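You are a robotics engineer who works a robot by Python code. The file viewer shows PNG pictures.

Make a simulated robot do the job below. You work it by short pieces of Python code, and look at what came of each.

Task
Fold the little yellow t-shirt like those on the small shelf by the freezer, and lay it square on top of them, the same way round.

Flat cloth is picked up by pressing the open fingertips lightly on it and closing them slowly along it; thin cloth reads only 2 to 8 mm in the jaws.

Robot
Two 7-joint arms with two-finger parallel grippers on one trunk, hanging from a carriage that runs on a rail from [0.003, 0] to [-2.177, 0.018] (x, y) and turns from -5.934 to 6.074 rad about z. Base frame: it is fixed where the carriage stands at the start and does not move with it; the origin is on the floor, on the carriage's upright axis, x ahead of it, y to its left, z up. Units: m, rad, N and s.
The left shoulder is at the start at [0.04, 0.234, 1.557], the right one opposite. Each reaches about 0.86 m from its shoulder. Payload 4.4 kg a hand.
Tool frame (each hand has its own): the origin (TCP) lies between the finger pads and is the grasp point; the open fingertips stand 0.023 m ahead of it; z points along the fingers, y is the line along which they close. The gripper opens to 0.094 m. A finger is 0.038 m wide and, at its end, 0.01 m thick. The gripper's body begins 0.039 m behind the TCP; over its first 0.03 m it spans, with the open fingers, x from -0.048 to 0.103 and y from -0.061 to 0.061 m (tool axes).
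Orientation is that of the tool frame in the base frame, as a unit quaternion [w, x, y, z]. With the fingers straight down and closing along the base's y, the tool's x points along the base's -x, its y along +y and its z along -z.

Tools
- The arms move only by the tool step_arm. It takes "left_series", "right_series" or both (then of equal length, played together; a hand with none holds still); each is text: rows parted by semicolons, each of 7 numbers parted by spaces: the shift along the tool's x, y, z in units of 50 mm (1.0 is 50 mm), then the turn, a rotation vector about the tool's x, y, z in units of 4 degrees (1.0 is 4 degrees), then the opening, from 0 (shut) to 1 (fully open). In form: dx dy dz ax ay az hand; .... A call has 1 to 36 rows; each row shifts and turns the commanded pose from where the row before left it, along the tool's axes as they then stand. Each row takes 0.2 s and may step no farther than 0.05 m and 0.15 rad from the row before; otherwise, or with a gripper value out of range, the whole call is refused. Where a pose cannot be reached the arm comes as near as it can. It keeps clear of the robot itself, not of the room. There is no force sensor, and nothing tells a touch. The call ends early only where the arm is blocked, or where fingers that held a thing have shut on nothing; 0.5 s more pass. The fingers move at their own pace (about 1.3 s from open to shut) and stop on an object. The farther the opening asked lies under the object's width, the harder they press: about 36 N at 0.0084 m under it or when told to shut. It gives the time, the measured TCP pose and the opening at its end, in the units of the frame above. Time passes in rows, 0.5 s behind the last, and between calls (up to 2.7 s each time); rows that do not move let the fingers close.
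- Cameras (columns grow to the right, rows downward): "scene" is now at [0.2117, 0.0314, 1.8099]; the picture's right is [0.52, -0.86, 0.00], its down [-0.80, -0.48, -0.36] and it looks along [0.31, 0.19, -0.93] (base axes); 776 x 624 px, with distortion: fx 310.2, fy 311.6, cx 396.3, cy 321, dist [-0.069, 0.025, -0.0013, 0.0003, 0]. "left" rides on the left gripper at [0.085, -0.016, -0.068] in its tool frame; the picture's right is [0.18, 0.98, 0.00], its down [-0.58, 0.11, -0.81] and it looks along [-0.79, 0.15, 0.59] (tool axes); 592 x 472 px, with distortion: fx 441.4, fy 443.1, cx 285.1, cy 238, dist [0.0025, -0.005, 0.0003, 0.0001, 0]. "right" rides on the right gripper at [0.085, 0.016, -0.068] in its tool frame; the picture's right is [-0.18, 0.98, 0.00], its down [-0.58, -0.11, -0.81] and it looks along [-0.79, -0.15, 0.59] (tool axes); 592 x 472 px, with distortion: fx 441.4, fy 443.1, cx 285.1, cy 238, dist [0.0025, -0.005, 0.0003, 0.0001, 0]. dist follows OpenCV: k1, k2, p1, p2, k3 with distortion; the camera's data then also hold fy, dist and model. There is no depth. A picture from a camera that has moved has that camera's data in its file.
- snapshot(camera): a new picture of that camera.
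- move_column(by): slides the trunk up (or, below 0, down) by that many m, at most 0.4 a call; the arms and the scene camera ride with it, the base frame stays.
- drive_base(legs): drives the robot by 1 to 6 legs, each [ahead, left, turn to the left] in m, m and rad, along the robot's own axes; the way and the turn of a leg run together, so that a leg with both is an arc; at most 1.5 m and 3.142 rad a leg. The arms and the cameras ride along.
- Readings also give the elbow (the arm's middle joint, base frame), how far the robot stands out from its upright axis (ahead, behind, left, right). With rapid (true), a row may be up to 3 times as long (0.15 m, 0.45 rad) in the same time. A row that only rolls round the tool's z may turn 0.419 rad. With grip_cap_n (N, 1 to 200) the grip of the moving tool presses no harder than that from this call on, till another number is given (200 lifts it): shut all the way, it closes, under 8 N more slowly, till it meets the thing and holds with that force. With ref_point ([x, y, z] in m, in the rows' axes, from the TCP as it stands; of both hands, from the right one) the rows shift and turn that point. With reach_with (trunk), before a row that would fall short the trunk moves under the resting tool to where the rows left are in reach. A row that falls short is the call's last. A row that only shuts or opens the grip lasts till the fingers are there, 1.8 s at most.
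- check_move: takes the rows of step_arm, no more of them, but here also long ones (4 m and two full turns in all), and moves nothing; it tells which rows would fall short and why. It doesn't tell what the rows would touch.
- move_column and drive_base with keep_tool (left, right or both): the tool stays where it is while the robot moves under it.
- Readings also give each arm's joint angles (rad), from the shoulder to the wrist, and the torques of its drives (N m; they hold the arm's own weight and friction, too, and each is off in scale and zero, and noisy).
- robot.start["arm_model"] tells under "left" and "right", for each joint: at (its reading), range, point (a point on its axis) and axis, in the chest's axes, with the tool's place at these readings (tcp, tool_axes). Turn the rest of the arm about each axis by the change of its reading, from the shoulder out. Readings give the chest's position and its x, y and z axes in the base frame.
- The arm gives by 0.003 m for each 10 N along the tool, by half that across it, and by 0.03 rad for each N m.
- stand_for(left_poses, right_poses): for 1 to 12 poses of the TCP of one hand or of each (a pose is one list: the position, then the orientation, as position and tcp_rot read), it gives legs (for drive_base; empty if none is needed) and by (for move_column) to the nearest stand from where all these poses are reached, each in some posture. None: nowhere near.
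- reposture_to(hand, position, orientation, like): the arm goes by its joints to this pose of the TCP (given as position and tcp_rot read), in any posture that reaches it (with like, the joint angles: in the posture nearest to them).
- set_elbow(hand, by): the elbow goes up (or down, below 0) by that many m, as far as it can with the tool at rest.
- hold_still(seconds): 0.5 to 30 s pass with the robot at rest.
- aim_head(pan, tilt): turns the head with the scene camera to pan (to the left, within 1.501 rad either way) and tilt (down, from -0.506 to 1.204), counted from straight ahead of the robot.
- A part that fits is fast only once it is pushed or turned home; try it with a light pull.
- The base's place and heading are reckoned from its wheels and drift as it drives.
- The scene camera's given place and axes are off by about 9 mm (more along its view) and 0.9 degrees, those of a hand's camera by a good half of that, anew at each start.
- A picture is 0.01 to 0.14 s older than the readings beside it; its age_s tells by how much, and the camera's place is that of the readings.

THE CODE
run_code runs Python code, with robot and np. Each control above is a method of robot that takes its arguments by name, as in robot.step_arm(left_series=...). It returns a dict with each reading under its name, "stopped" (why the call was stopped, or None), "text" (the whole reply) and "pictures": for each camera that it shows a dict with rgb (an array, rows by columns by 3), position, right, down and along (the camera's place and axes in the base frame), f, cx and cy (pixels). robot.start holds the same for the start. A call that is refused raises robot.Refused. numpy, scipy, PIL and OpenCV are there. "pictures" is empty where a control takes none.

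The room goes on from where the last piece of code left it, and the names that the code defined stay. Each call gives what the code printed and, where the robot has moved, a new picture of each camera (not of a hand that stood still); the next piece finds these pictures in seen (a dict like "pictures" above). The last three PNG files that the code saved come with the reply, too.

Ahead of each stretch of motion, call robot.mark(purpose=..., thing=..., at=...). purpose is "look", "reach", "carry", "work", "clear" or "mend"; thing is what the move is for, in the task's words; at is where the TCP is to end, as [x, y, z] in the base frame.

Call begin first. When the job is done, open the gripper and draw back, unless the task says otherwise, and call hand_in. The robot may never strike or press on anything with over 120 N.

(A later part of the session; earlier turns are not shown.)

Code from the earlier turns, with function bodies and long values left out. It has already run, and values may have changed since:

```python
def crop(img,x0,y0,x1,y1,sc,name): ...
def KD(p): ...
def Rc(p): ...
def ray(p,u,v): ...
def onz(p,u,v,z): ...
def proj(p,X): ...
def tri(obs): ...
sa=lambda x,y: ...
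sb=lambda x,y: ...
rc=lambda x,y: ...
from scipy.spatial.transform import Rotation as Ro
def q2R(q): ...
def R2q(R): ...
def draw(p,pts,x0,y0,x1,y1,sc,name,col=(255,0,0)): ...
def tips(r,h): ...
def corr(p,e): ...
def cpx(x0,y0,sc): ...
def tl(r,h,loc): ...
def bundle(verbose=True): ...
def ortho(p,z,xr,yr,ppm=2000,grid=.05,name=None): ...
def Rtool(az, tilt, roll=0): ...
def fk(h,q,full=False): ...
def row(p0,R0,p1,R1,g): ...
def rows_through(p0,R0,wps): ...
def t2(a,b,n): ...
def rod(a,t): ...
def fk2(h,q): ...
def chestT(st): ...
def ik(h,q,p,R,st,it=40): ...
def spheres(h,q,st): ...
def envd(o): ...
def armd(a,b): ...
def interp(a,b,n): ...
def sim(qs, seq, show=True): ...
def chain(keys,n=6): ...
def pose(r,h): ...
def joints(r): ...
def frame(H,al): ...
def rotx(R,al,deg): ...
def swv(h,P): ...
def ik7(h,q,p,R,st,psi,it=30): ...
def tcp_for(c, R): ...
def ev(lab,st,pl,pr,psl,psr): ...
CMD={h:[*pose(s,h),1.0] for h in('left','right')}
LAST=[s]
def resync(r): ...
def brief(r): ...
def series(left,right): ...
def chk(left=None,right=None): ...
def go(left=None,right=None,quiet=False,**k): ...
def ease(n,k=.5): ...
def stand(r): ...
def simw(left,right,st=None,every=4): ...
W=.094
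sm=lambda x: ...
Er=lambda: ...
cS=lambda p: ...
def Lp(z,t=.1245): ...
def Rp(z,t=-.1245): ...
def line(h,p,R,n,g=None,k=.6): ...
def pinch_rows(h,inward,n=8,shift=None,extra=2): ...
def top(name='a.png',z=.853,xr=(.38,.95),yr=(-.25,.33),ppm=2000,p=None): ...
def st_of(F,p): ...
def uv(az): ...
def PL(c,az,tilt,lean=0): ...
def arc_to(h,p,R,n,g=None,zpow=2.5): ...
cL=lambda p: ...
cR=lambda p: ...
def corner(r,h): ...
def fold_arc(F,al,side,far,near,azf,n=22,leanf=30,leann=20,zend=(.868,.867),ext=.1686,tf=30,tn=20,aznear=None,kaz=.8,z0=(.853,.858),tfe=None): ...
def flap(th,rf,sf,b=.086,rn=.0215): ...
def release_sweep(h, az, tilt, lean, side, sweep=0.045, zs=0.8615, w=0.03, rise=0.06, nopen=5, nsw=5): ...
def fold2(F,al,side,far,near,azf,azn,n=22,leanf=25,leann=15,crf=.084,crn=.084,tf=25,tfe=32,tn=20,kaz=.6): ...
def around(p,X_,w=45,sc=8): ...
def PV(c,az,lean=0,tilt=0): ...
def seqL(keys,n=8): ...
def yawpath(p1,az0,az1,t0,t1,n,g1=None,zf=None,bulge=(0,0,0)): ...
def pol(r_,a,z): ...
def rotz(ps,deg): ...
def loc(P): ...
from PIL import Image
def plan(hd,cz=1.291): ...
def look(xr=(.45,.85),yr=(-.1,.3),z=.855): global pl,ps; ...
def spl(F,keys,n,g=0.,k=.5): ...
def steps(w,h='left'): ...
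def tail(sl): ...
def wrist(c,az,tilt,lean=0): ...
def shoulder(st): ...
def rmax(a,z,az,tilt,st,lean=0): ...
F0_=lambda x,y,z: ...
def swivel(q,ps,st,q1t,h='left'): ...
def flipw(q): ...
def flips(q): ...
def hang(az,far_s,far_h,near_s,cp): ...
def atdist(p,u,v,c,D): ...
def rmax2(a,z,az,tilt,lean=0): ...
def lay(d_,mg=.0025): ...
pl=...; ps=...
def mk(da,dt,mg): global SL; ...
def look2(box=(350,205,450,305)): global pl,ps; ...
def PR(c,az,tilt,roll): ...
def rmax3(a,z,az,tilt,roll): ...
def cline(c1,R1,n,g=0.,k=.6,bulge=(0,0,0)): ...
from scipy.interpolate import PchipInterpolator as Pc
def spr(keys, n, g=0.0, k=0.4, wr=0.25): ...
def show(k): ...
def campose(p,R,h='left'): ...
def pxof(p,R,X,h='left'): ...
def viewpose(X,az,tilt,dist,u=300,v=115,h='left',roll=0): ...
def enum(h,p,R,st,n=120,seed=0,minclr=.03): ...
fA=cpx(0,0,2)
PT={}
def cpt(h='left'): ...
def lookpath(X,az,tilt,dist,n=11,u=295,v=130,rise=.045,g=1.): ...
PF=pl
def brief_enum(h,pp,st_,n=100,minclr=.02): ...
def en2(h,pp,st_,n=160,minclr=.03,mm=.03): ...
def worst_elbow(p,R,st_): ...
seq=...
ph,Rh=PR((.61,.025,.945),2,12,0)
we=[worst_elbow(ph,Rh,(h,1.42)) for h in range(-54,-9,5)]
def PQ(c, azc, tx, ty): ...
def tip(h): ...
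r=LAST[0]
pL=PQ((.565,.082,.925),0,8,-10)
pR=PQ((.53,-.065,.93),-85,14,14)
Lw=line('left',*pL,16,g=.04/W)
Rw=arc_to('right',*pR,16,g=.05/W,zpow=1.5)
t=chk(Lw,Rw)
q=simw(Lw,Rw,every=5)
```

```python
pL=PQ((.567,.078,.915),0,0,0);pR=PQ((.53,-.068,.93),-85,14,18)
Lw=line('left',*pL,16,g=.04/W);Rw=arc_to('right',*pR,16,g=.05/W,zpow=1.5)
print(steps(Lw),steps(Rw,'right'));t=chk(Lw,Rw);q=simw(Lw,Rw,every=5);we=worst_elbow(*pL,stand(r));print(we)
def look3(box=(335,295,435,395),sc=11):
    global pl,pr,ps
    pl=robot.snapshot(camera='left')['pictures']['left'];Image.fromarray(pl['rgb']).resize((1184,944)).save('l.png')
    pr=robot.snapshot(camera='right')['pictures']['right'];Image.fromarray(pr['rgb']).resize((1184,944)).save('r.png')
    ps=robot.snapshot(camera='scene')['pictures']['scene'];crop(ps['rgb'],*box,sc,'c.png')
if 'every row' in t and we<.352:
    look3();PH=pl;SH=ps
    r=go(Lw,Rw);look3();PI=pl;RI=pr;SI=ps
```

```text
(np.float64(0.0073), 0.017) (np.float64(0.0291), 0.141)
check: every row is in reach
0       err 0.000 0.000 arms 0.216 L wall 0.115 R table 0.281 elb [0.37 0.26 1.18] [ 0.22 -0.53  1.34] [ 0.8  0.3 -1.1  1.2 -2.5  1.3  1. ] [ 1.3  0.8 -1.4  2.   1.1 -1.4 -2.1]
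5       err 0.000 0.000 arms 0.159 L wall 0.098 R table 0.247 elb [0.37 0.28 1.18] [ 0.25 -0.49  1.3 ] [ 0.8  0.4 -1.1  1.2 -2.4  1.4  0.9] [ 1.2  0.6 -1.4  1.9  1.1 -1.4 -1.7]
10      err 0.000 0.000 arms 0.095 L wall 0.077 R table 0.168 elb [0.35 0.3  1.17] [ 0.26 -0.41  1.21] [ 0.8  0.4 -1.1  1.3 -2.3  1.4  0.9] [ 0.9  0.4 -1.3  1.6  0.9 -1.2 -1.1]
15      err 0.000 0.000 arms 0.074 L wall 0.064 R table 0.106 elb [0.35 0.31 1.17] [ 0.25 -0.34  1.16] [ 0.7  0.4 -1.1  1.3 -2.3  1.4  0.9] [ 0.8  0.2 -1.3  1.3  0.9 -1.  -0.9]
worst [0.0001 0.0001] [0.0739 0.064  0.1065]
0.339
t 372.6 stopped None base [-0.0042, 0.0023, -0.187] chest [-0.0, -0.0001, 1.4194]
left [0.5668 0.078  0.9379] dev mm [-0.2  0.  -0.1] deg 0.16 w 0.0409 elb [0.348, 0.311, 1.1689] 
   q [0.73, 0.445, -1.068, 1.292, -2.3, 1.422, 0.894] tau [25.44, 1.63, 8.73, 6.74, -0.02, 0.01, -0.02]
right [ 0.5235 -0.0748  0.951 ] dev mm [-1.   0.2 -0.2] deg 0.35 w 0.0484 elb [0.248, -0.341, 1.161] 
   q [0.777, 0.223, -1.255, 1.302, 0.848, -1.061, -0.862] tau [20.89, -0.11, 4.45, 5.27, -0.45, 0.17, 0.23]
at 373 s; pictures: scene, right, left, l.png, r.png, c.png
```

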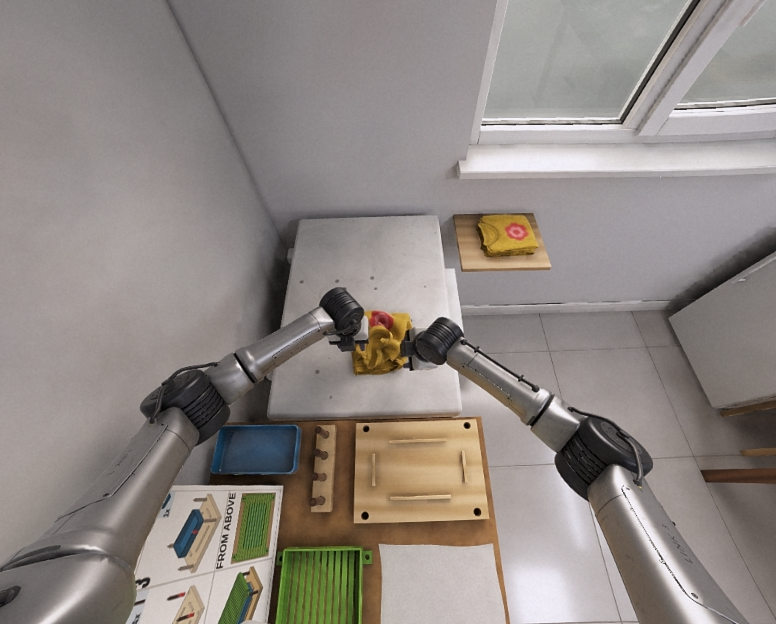

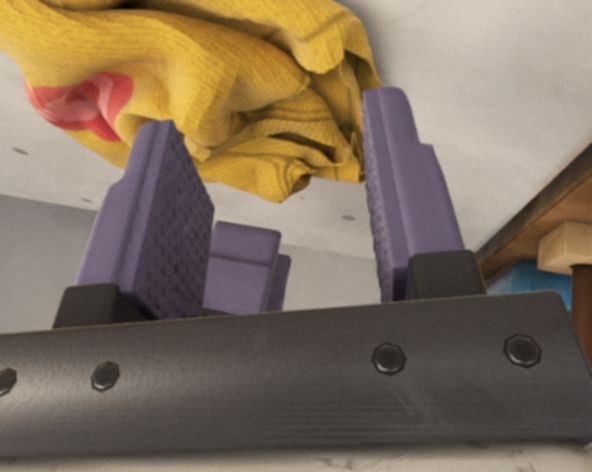

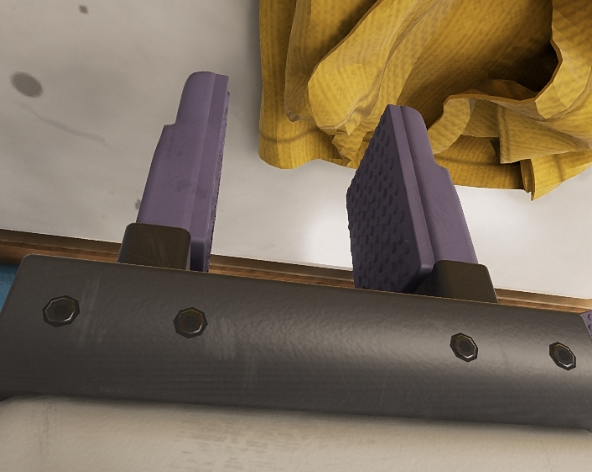

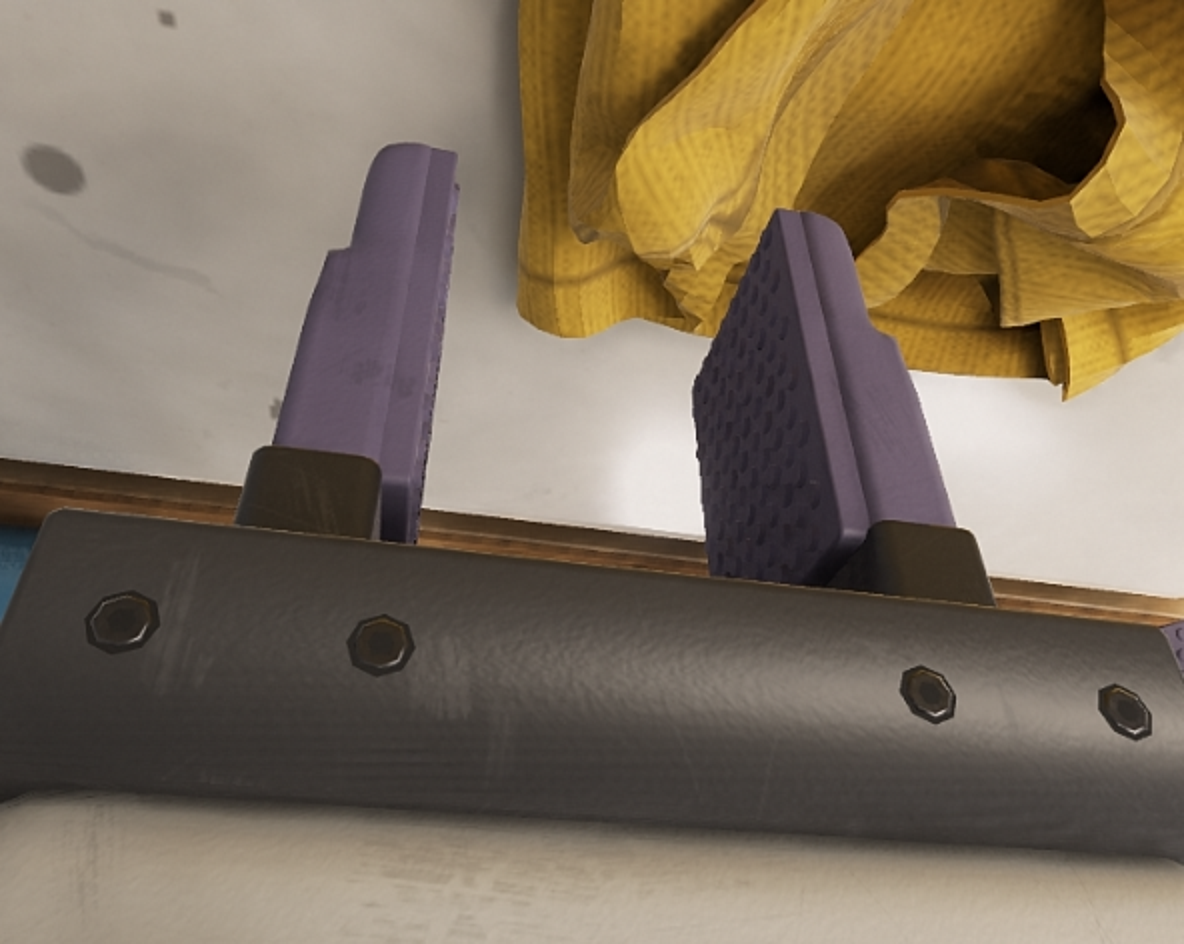

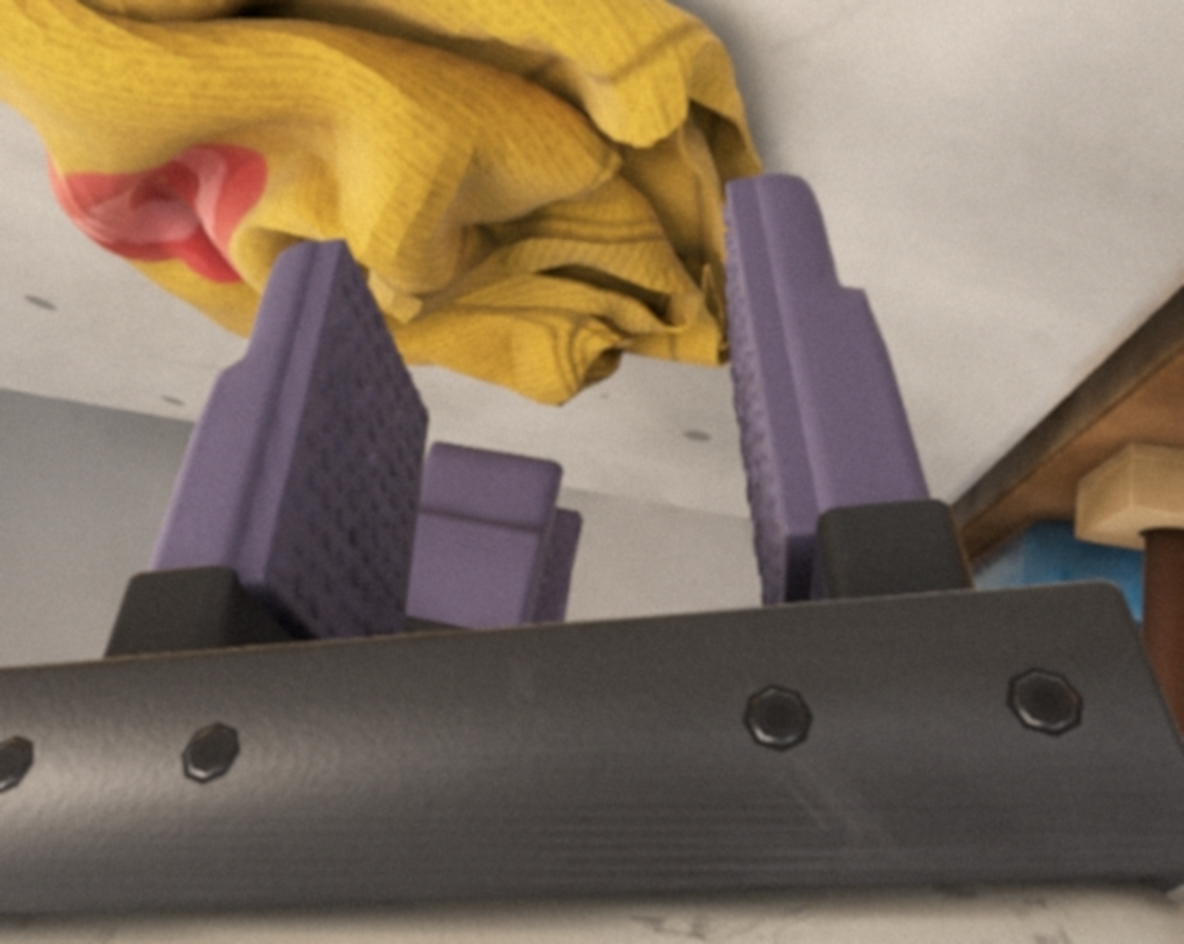

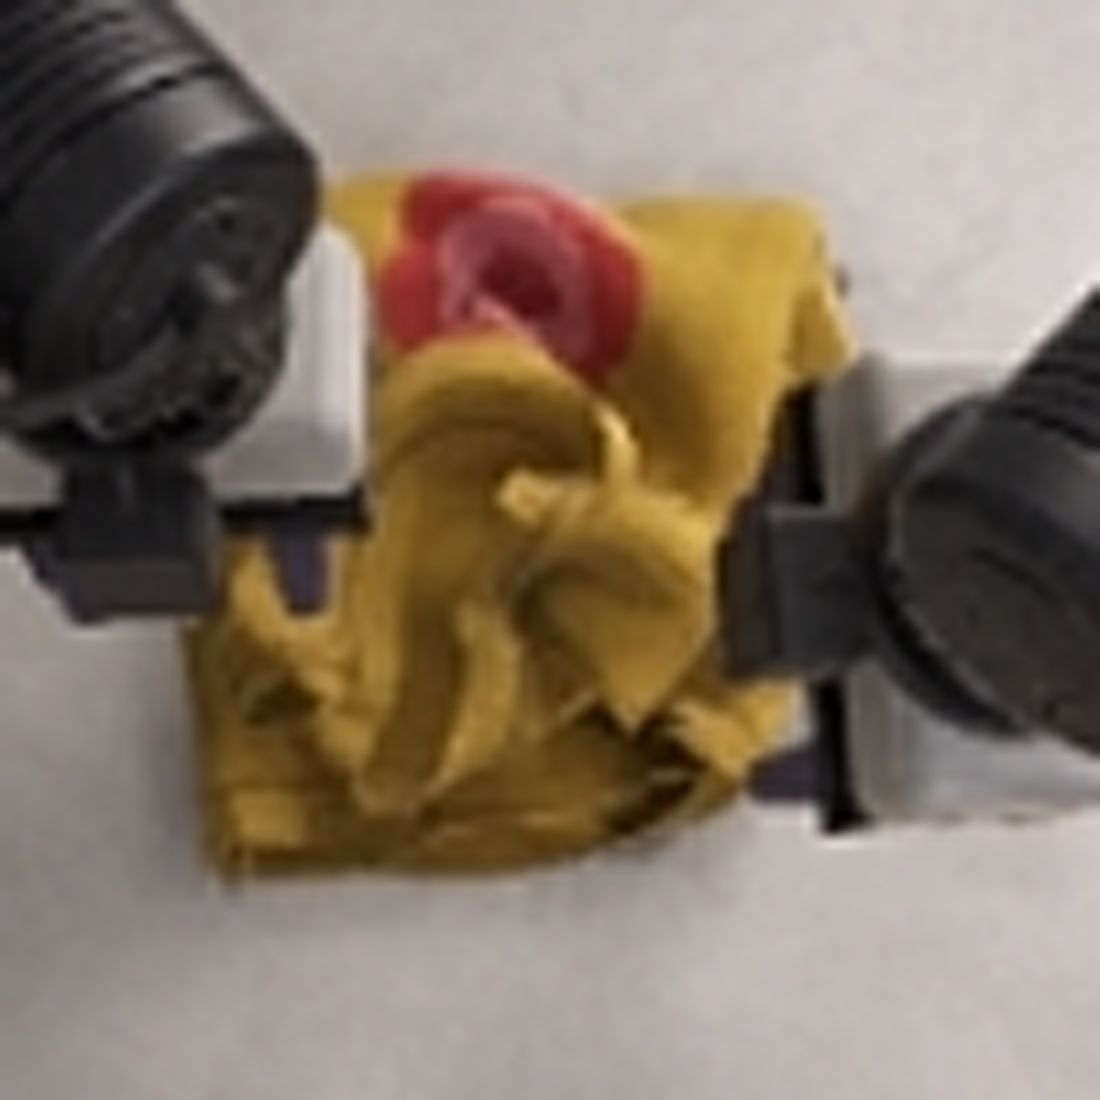

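```python
LI=cL(PI);RR=cR(RI);Sg=cS(SI);LH=cL(PH);fS=cpx(335,295,11)
crop(PH['rgb'],180,60,420,280,5,'a.png')
obs={'near sh':[(LI,*fA(1003,326)),(RR,*fA(620,160)),(Sg,*fS(630,725))],
'near neck':[(LI,*fA(993,208)),(RR,*fA(478,230))],
'hem roll tip':[(LI,*fA(1066,398)),(RR,*fA(690,75)),(Sg,*fS(740,778))],
'hem roll top':[(LI,*fA(1060,320)),(RR,*fA(645,143)),(Sg,*fS(680,715))],
'far rim':[(LI,*fA(620,165)),(RR,*fA(558,403))],
'far corner':[(LI,*fA(582,242)),(Sg,*fS(245,690))],
'far hem':[(LI,*fA(560,336)),(RR,*fA(722,362)),(Sg,*fS(215,872))],
'collar peak':[(RR,*fA(410,318)),(Sg,*fS(510,497))]}
for k_,o_ in obs.items():
    X_,e_=tri(o_);PT[k_]=X_;print(k_,X_.round(4),np.round(e_,4))
for z in(.86,.865,.87,.875): print(z,onz(LI,*fA(582,242),z).round(4),onz(cL(PF),*fA(352,265),z).round(4))
```

```text
near sh [ 0.5351 -0.0237  0.8689] [0.001  0.0011 0.0012]
near neck [0.5691 0.0014 0.8757] [0.0012 0.0012]
hem roll tip [ 0.5193 -0.0505  0.8706] [0.001  0.0002 0.0011]
hem roll top [ 0.5345 -0.035   0.8699] [0.005  0.0072 0.0034]
far rim [0.5628 0.0742 0.8846] [0.0057 0.0057]
far corner [0.5458 0.0724 0.8756] [0.0019 0.0019]
far hem [0.5071 0.0756 0.8643] [0.0039 0.0029 0.0049]
collar peak [0.583  0.0028 0.9005] [0.0014 0.0014]
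0.86 [0.5329 0.0718 0.86  ] [0.5425 0.0755 0.86  ]
0.865 [0.5369 0.0726 0.865 ] [0.5435 0.0754 0.865 ]
0.87 [0.5409 0.0733 0.87  ] [0.5445 0.0753 0.87  ]
0.875 [0.5448 0.0741 0.875 ] [0.5455 0.0753 0.875 ]
at 373 s; pictures: a.png
```

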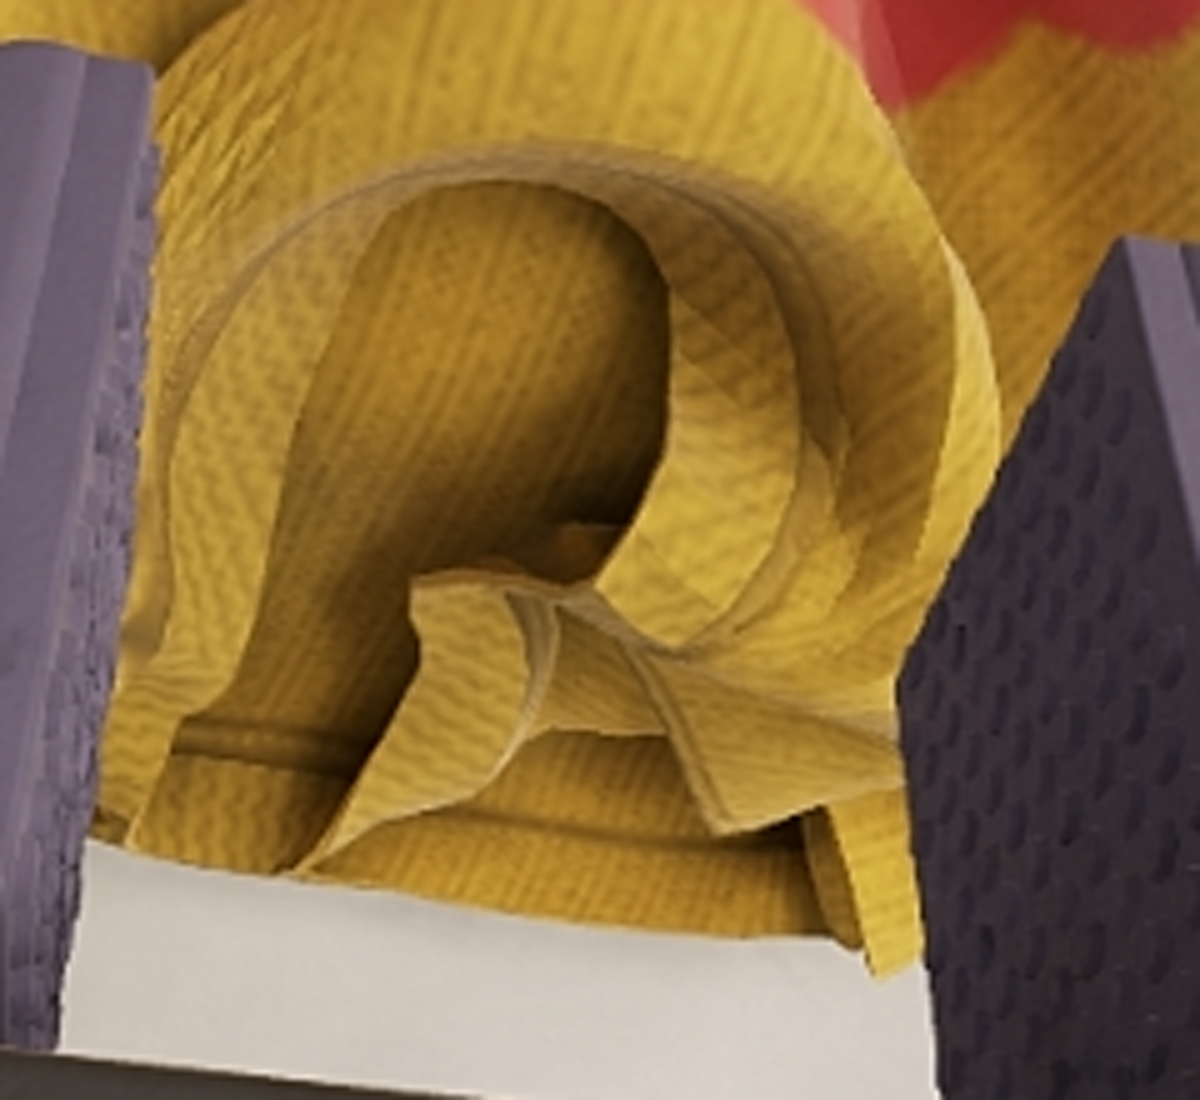

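```python
pL=PQ((.561,.070,.8655),0,0,-7)
cR_=np.array([.5385,-.016,.8655]);pR=PQ(cR_,-88,16,22)
Lw=line('left',*pL,9,g=.029/W)
Rw=arc_to('right',*pR,9,g=.034/W,zpow=3.5)
print([ (w_[0]+w_[1][:,2]*.023).round(3).tolist() for w_ in Rw])
for sg in(-1,1):
    for xx in(-.019,.019): print(sg,xx,(pR[0]+pR[1]@[xx,sg*.017,.023]).round(4))
t=chk(Lw,Rw);q=simw(Lw,Rw,every=4);print(worst_elbow(*pL,stand(LAST[0])))
```

```text
[[0.53, -0.065, 0.93], [0.531, -0.06, 0.93], [0.532, -0.054, 0.929], [0.534, -0.046, 0.927], [0.535, -0.038, 0.921], [0.536, -0.03, 0.909], [0.537, -0.024, 0.893], [0.538, -0.019, 0.877], [0.538, -0.016, 0.866]]
-1 -0.019 [0.5532 0.0013 0.8771]
-1 0.019 [ 0.5564 -0.034   0.8634]
1 -0.019 [0.5206 0.002  0.8676]
1 0.019 [ 0.5238 -0.0333  0.8539]
check: every row is in reach
0       err 0.000 0.000 arms 0.072 L wall 0.064 R table 0.107 elb [0.35 0.31 1.17] [ 0.25 -0.34  1.16] [ 0.7  0.4 -1.1  1.3 -2.3  1.4  0.9] [ 0.8  0.2 -1.3  1.3  0.8 -1.1 -0.9]
4       err 0.000 0.000 arms 0.048 L wall 0.067 R table 0.102 elb [0.34 0.31 1.16] [ 0.25 -0.32  1.15] [ 0.7  0.4 -1.1  1.2 -2.3  1.3  0.8] [ 0.8  0.2 -1.2  1.2  0.8 -1.  -0.8]
8       err 0.000 0.000 arms 0.030 L lid 0.067 R lid 0.045 elb [0.33 0.3  1.15] [ 0.25 -0.27  1.14] [ 0.7  0.4 -1.   1.2 -2.3  1.2  0.8] [ 0.7  0.  -1.3  1.   0.8 -0.8 -0.9]
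worst [0.0002 0.0002] [0.0295 0.064  0.0454]
0.331
at 373 s; pictures: scene
```

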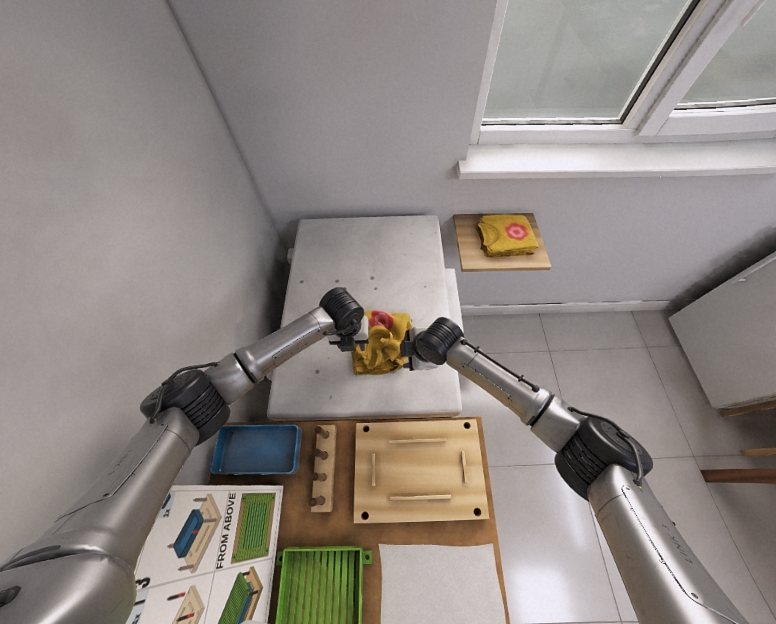

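```python
def spq(h,keys,n,g=None,k=.5,wr=.2):
    # keys: (x,y,z,azc,tx,ty) of the fingertip middle, first = present
    K=np.array(keys,float);Rs=[PQ(v[:3],*v[3:])[1] for v in K]
    d=[max(np.linalg.norm(K[i+1,:3]-K[i,:3]),wr*Ro.from_matrix(Rs[i].T@Rs[i+1]).magnitude(),1e-4) for i in range(len(K)-1)]
    s=np.r_[0,np.cumsum(d)];s/=s[-1];F=Pc(s,K);g0=CMD[h][2];g=g0 if g is None else g
    return [(*PQ(F(f)[:3],*F(f)[3:]),g0+(g-g0)*min(1,1.6*(i+1)/n)) for i,f in enumerate(ease(n,k))]
KR=(.538,-.013,.8665,-88,16,22);KL=(.561,.070,.8655,0,0,-7)
Rw=spq('right',[(.53,-.068,.93,-85,14,18),(.534,-.025,.918,-87,15,21),(.537,-.011,.895,-88,16,22),KR],10,g=.034/W)
Lw=spq('left',[(.567,.078,.915,0,0,0),(.562,.072,.897,0,0,-5),KL],10,g=.029/W)
t=chk(Lw,Rw)
if 'every row' in t:
    r=go(Lw,Rw);look3()
```

```text
check: every row is in reach
t 375.1 stopped None base [-0.0043, 0.0023, -0.187] chest [-0.0, -0.0001, 1.4194]
left [0.5604 0.0727 0.8881] dev mm [-0.6 -0.1 -0.2] deg 0.11 w 0.0291 elb [0.333, 0.3041, 1.15] 
   q [0.663, 0.414, -1.042, 1.173, -2.258, 1.234, 0.792] tau [25.29, 1.44, 7.32, 6.92, 0.12, 0.01, 0.0]
right [ 0.5317 -0.0211  0.887 ] dev mm [-0.1  0.4  0. ] deg 0.38 w 0.0344 elb [0.247, -0.271, 1.142] 
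   q [0.712, 0.042, -1.248, 0.986, 0.838, -0.84, -0.937] tau [19.55, -2.61, 3.06, 5.71, -0.46, 0.16, 0.23]
at 375 s; pictures: scene, right, left, l.png, r.png, c.png
```

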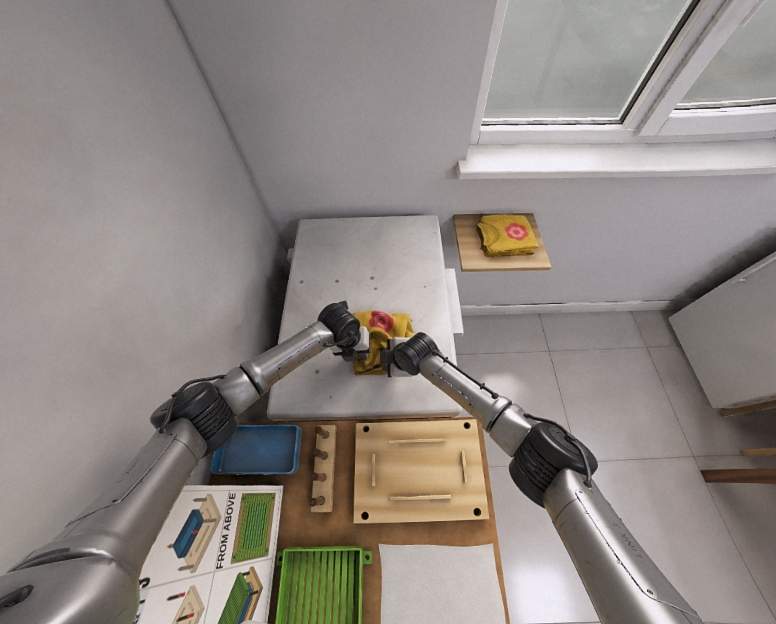

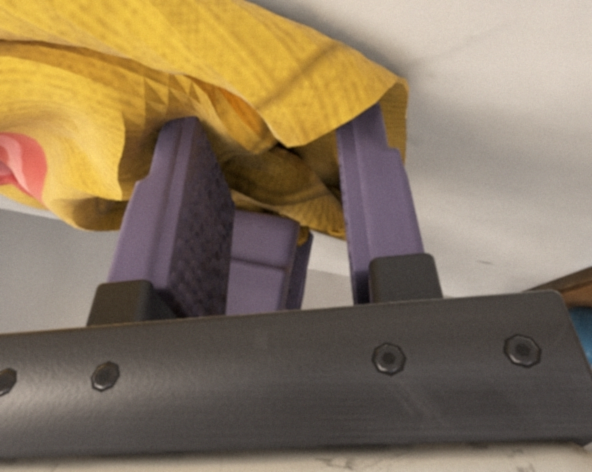

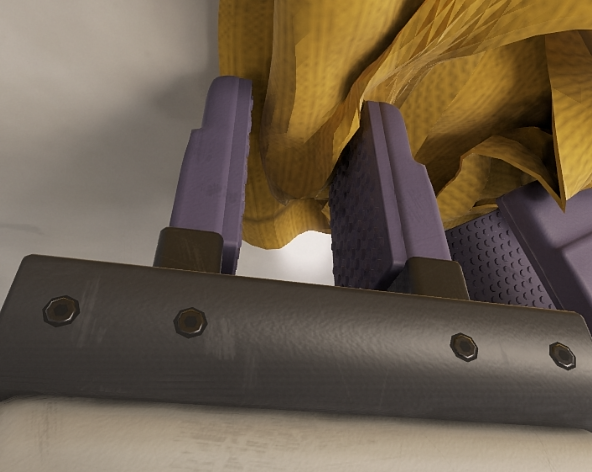

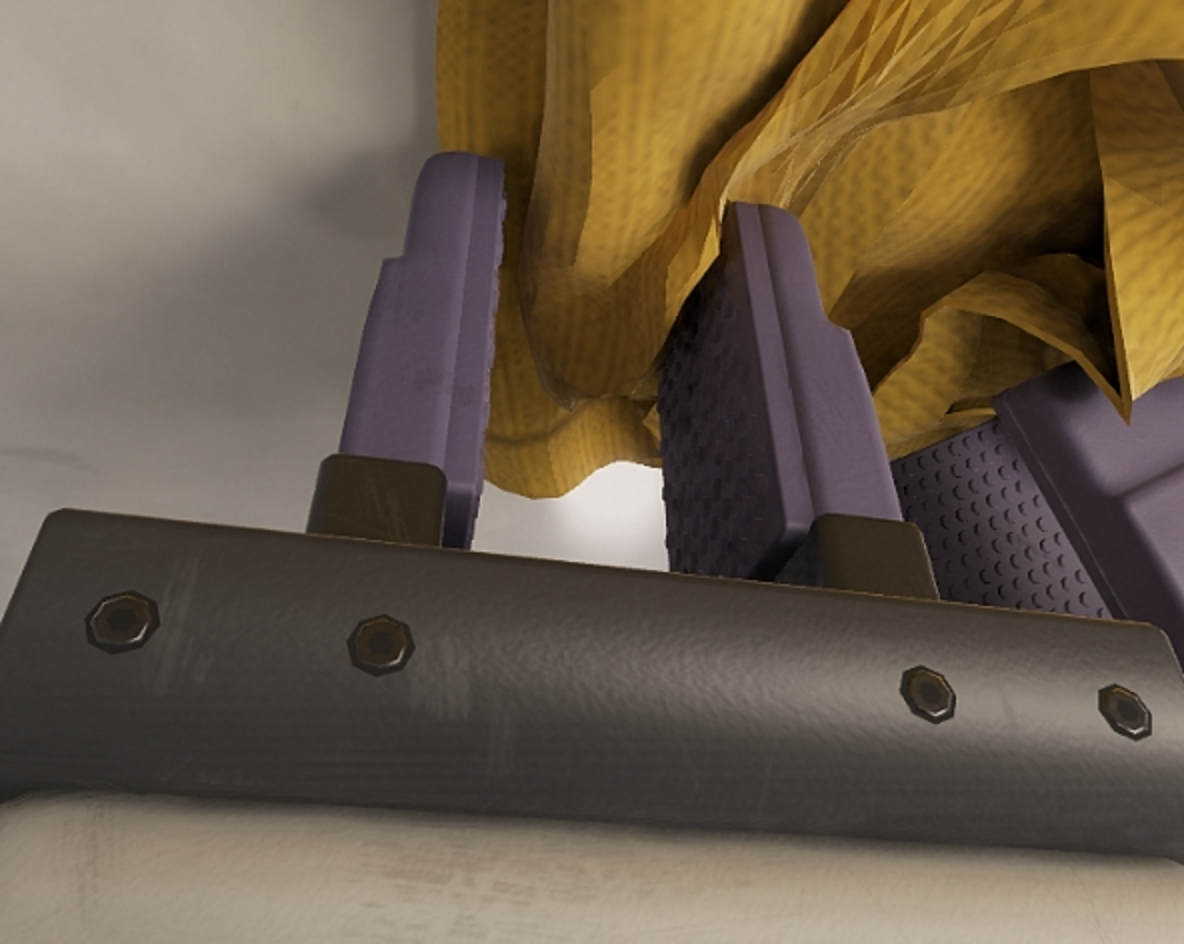

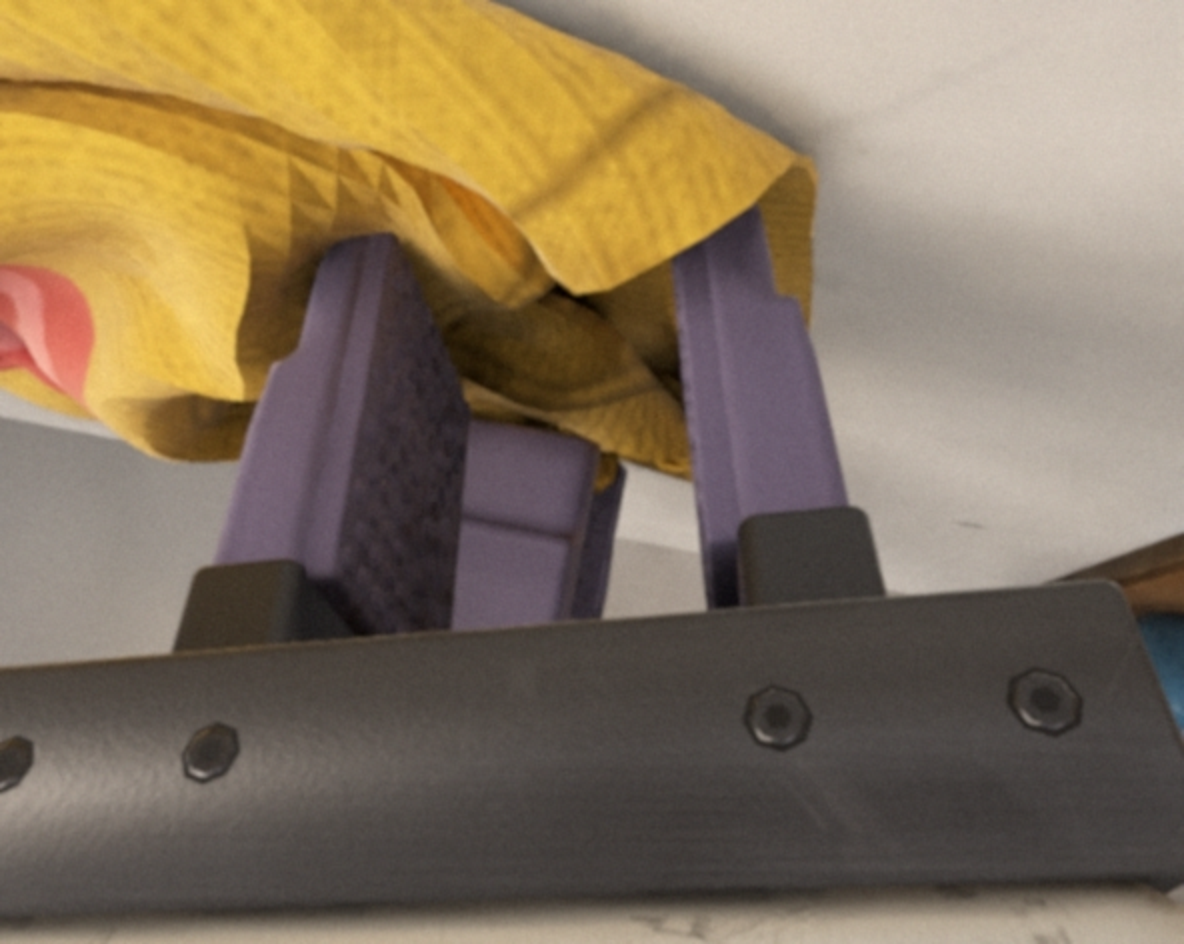

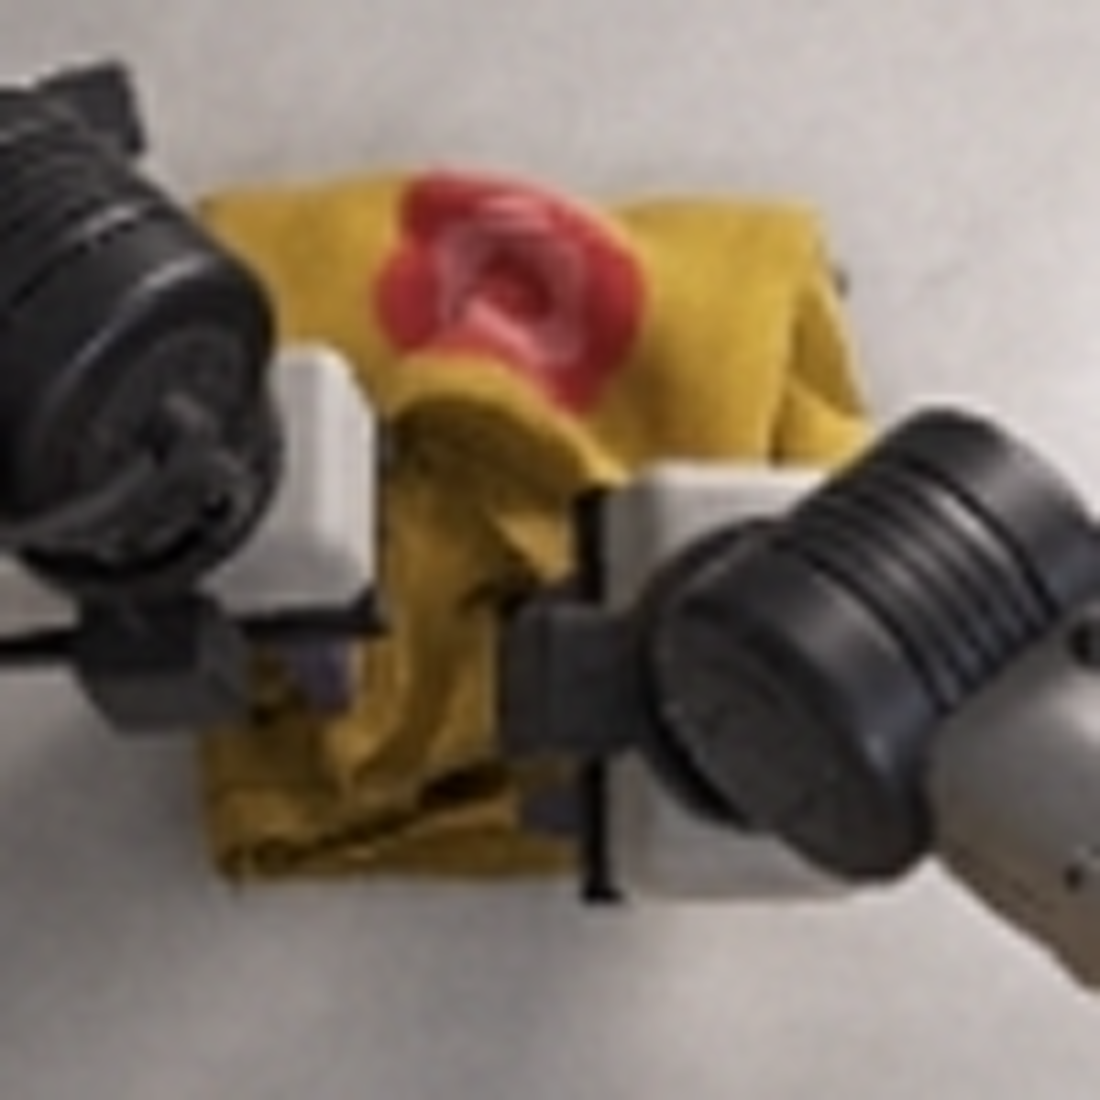

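```python
def shut(h,d,n=7,extra=1):
    p0,R0,g0=CMD[h];d=np.array(d,float)
    return [(p0+d*np.clip((i-1)/(n-1),0,1),R0,g0*max(0,1-i/n)) for i in range(1,n+1+extra)]
r=go(shut('left',(0,.006,-.003)),shut('right',(.011,.003,-.002)))
look3()
print(tip('left'),tip('right'))
```

```text
t 382.0 stopped None base [-0.0042, 0.0023, -0.187] chest [0.0001, -0.0002, 1.4194]
left [0.5611 0.0779 0.8863] dev mm [ 0.1 -0.9  1. ] deg 0.47 w 0.0045 elb [0.331, 0.308, 1.15] 
   q [0.658, 0.424, -1.037, 1.173, -2.25, 1.222, 0.778] tau [21.95, 3.1, 6.49, 5.43, -0.19, 0.29, 0.02]
right [ 0.5431 -0.0183  0.886 ] dev mm [0.3 0.2 1. ] deg 0.29 w 0.0042 elb [0.253, -0.259, 1.146] 
   q [0.728, 0.007, -1.237, 0.911, 0.873, -0.819, -0.988] tau [19.5, -1.81, 2.55, 4.53, -0.55, 0.12, 0.26]
[0.561  0.076  0.8625] [ 0.549  -0.01    0.8645]
at 382 s; pictures: scene, right, left, l.png, r.png, c.png
```

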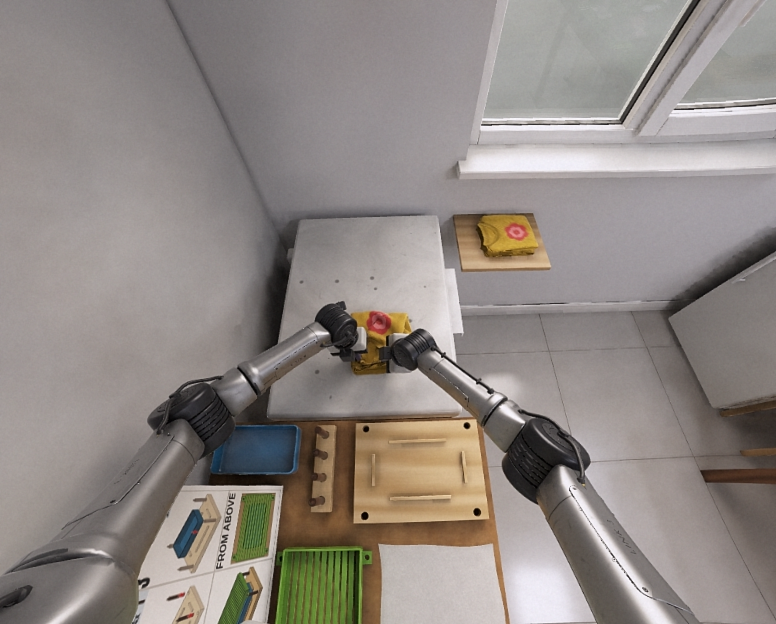

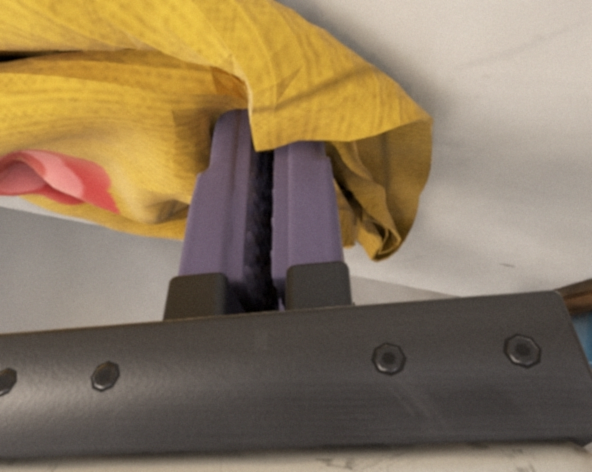

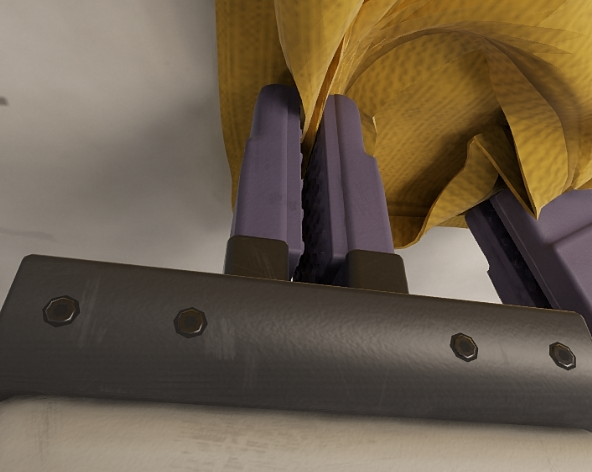

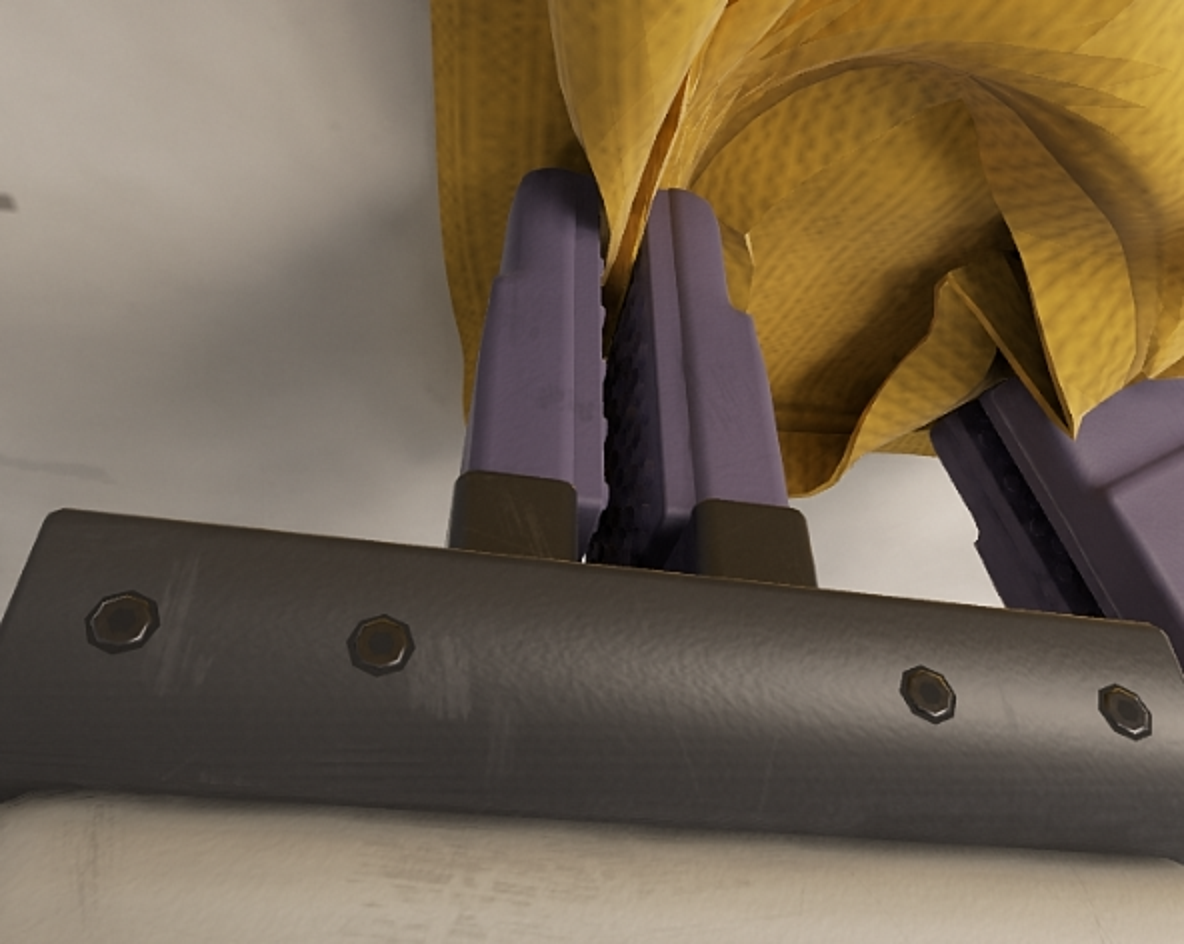

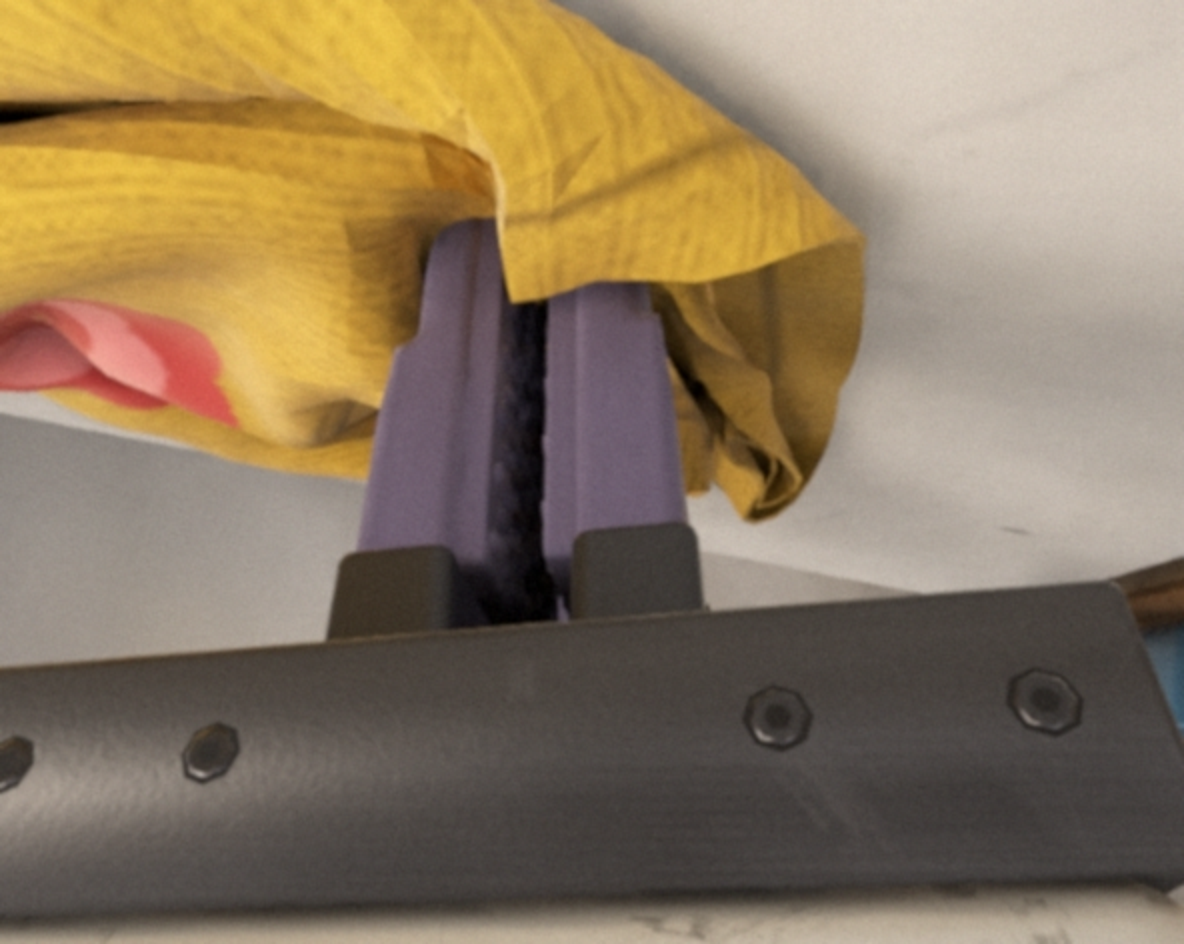

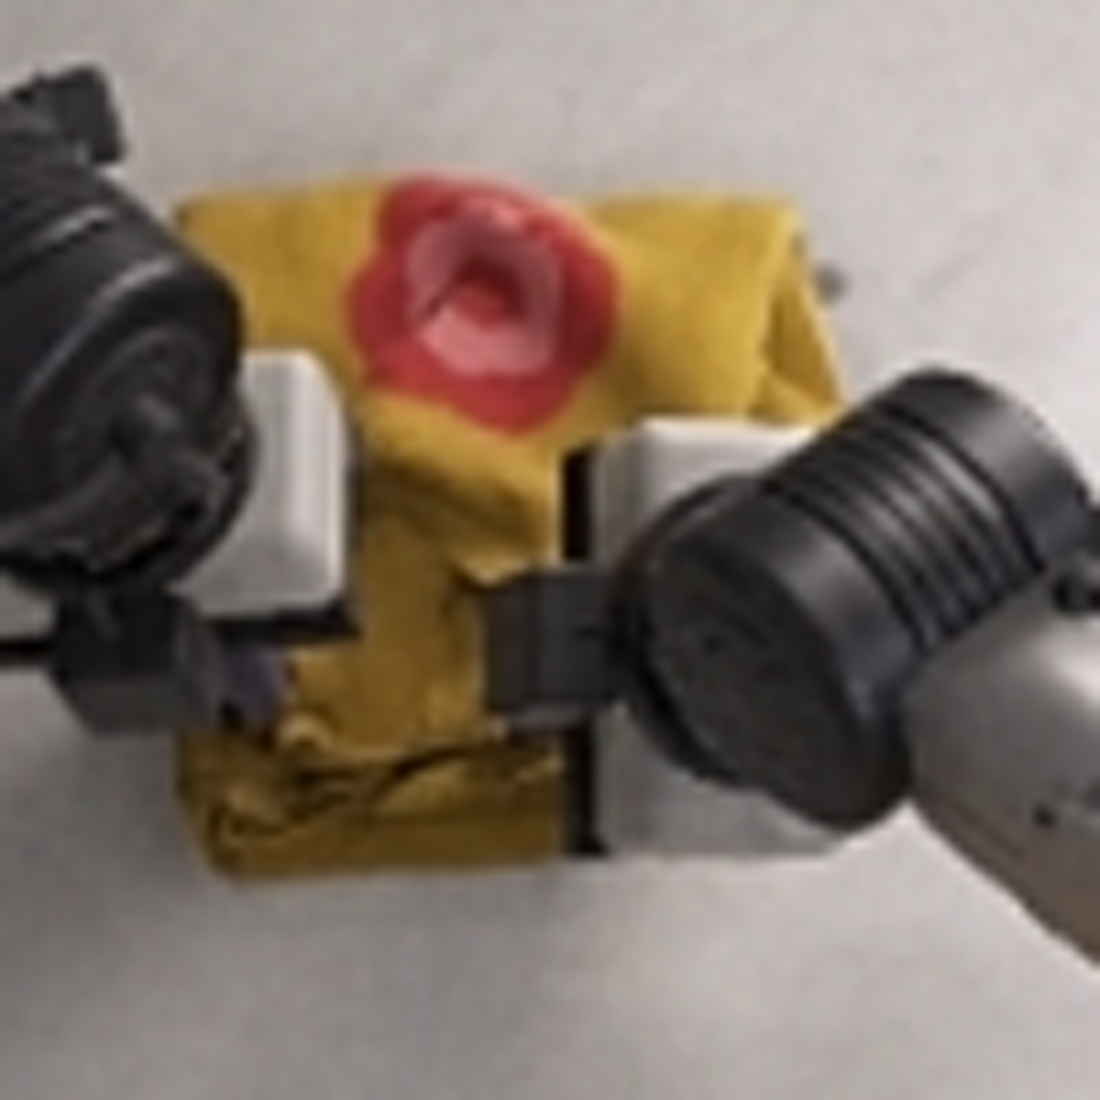

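```python
KL0=(*tip('left'),0,0,-7);KR0=(*tip('right'),-88,16,22)
KL=(.556,.078,.905,0,0,-7);KR=(.549,-.046,.907,-70,16,20)
Lw=spq('left',[KL0,(.559,.077,.885,0,0,-7),KL],9)
Rw=spq('right',[KR0,(.549,-.016,.888,-84,16,22),KR],9)
t=chk(Lw,Rw);q=simw(Lw,Rw,every=4)
if 'every row' in t:
    robot.mark(purpose='mend',thing='shoulders of the yellow t-shirt',at=[float(x) for x in Rw[-1][0]])
    r=go(Lw,Rw);look3()
```

```text
check: every row is in reach
0       err 0.000 0.000 arms 0.029 L lid 0.067 R lid 0.051 elb [0.33 0.31 1.15] [ 0.25 -0.26  1.15] [ 0.7  0.4 -1.   1.2 -2.3  1.2  0.8] [ 0.7  0.  -1.2  0.9  0.9 -0.8 -1. ]
4       err 0.000 0.000 arms 0.039 L wall 0.055 R lid 0.082 elb [0.33 0.32 1.16] [ 0.26 -0.29  1.15] [ 0.7  0.5 -1.   1.3 -2.2  1.3  0.8] [ 0.8  0.1 -1.3  1.1  0.9 -0.9 -1. ]
8       err 0.000 0.000 arms 0.054 L wall 0.046 R lid 0.092 elb [0.33 0.33 1.16] [ 0.26 -0.31  1.16] [ 0.7  0.5 -1.   1.3 -2.2  1.3  0.9] [ 0.8  0.1 -1.3  1.1  0.9 -0.9 -1.2]
worst [0.0001 0.0002] [0.0294 0.0459 0.0507]
t 384.1 stopped None base [-0.0042, 0.0023, -0.187] chest [-0.0, -0.0001, 1.4191]
left [0.5555 0.0814 0.9277] dev mm [-0.5  0.6 -0.1] deg 0.36 w 0.0042 elb [0.333, 0.331, 1.16] 
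   q [0.67, 0.49, -1.026, 1.335, -2.238, 1.318, 0.853] tau [24.11, 2.4, 9.09, 6.14, 0.12, -0.07, -0.1]
right [ 0.5424 -0.0538  0.9277] dev mm [-0.4 -0.  -0. ] deg 0.26 w 0.0039 elb [0.261, -0.315, 1.165] 
   q [0.805, 0.15, -1.326, 1.141, 0.892, -0.904, -1.152] tau [20.9, -0.73, 4.44, 4.81, -0.41, 0.22, 0.18]
at 385 s; pictures: scene, right, left, l.png, r.png, c.png
```

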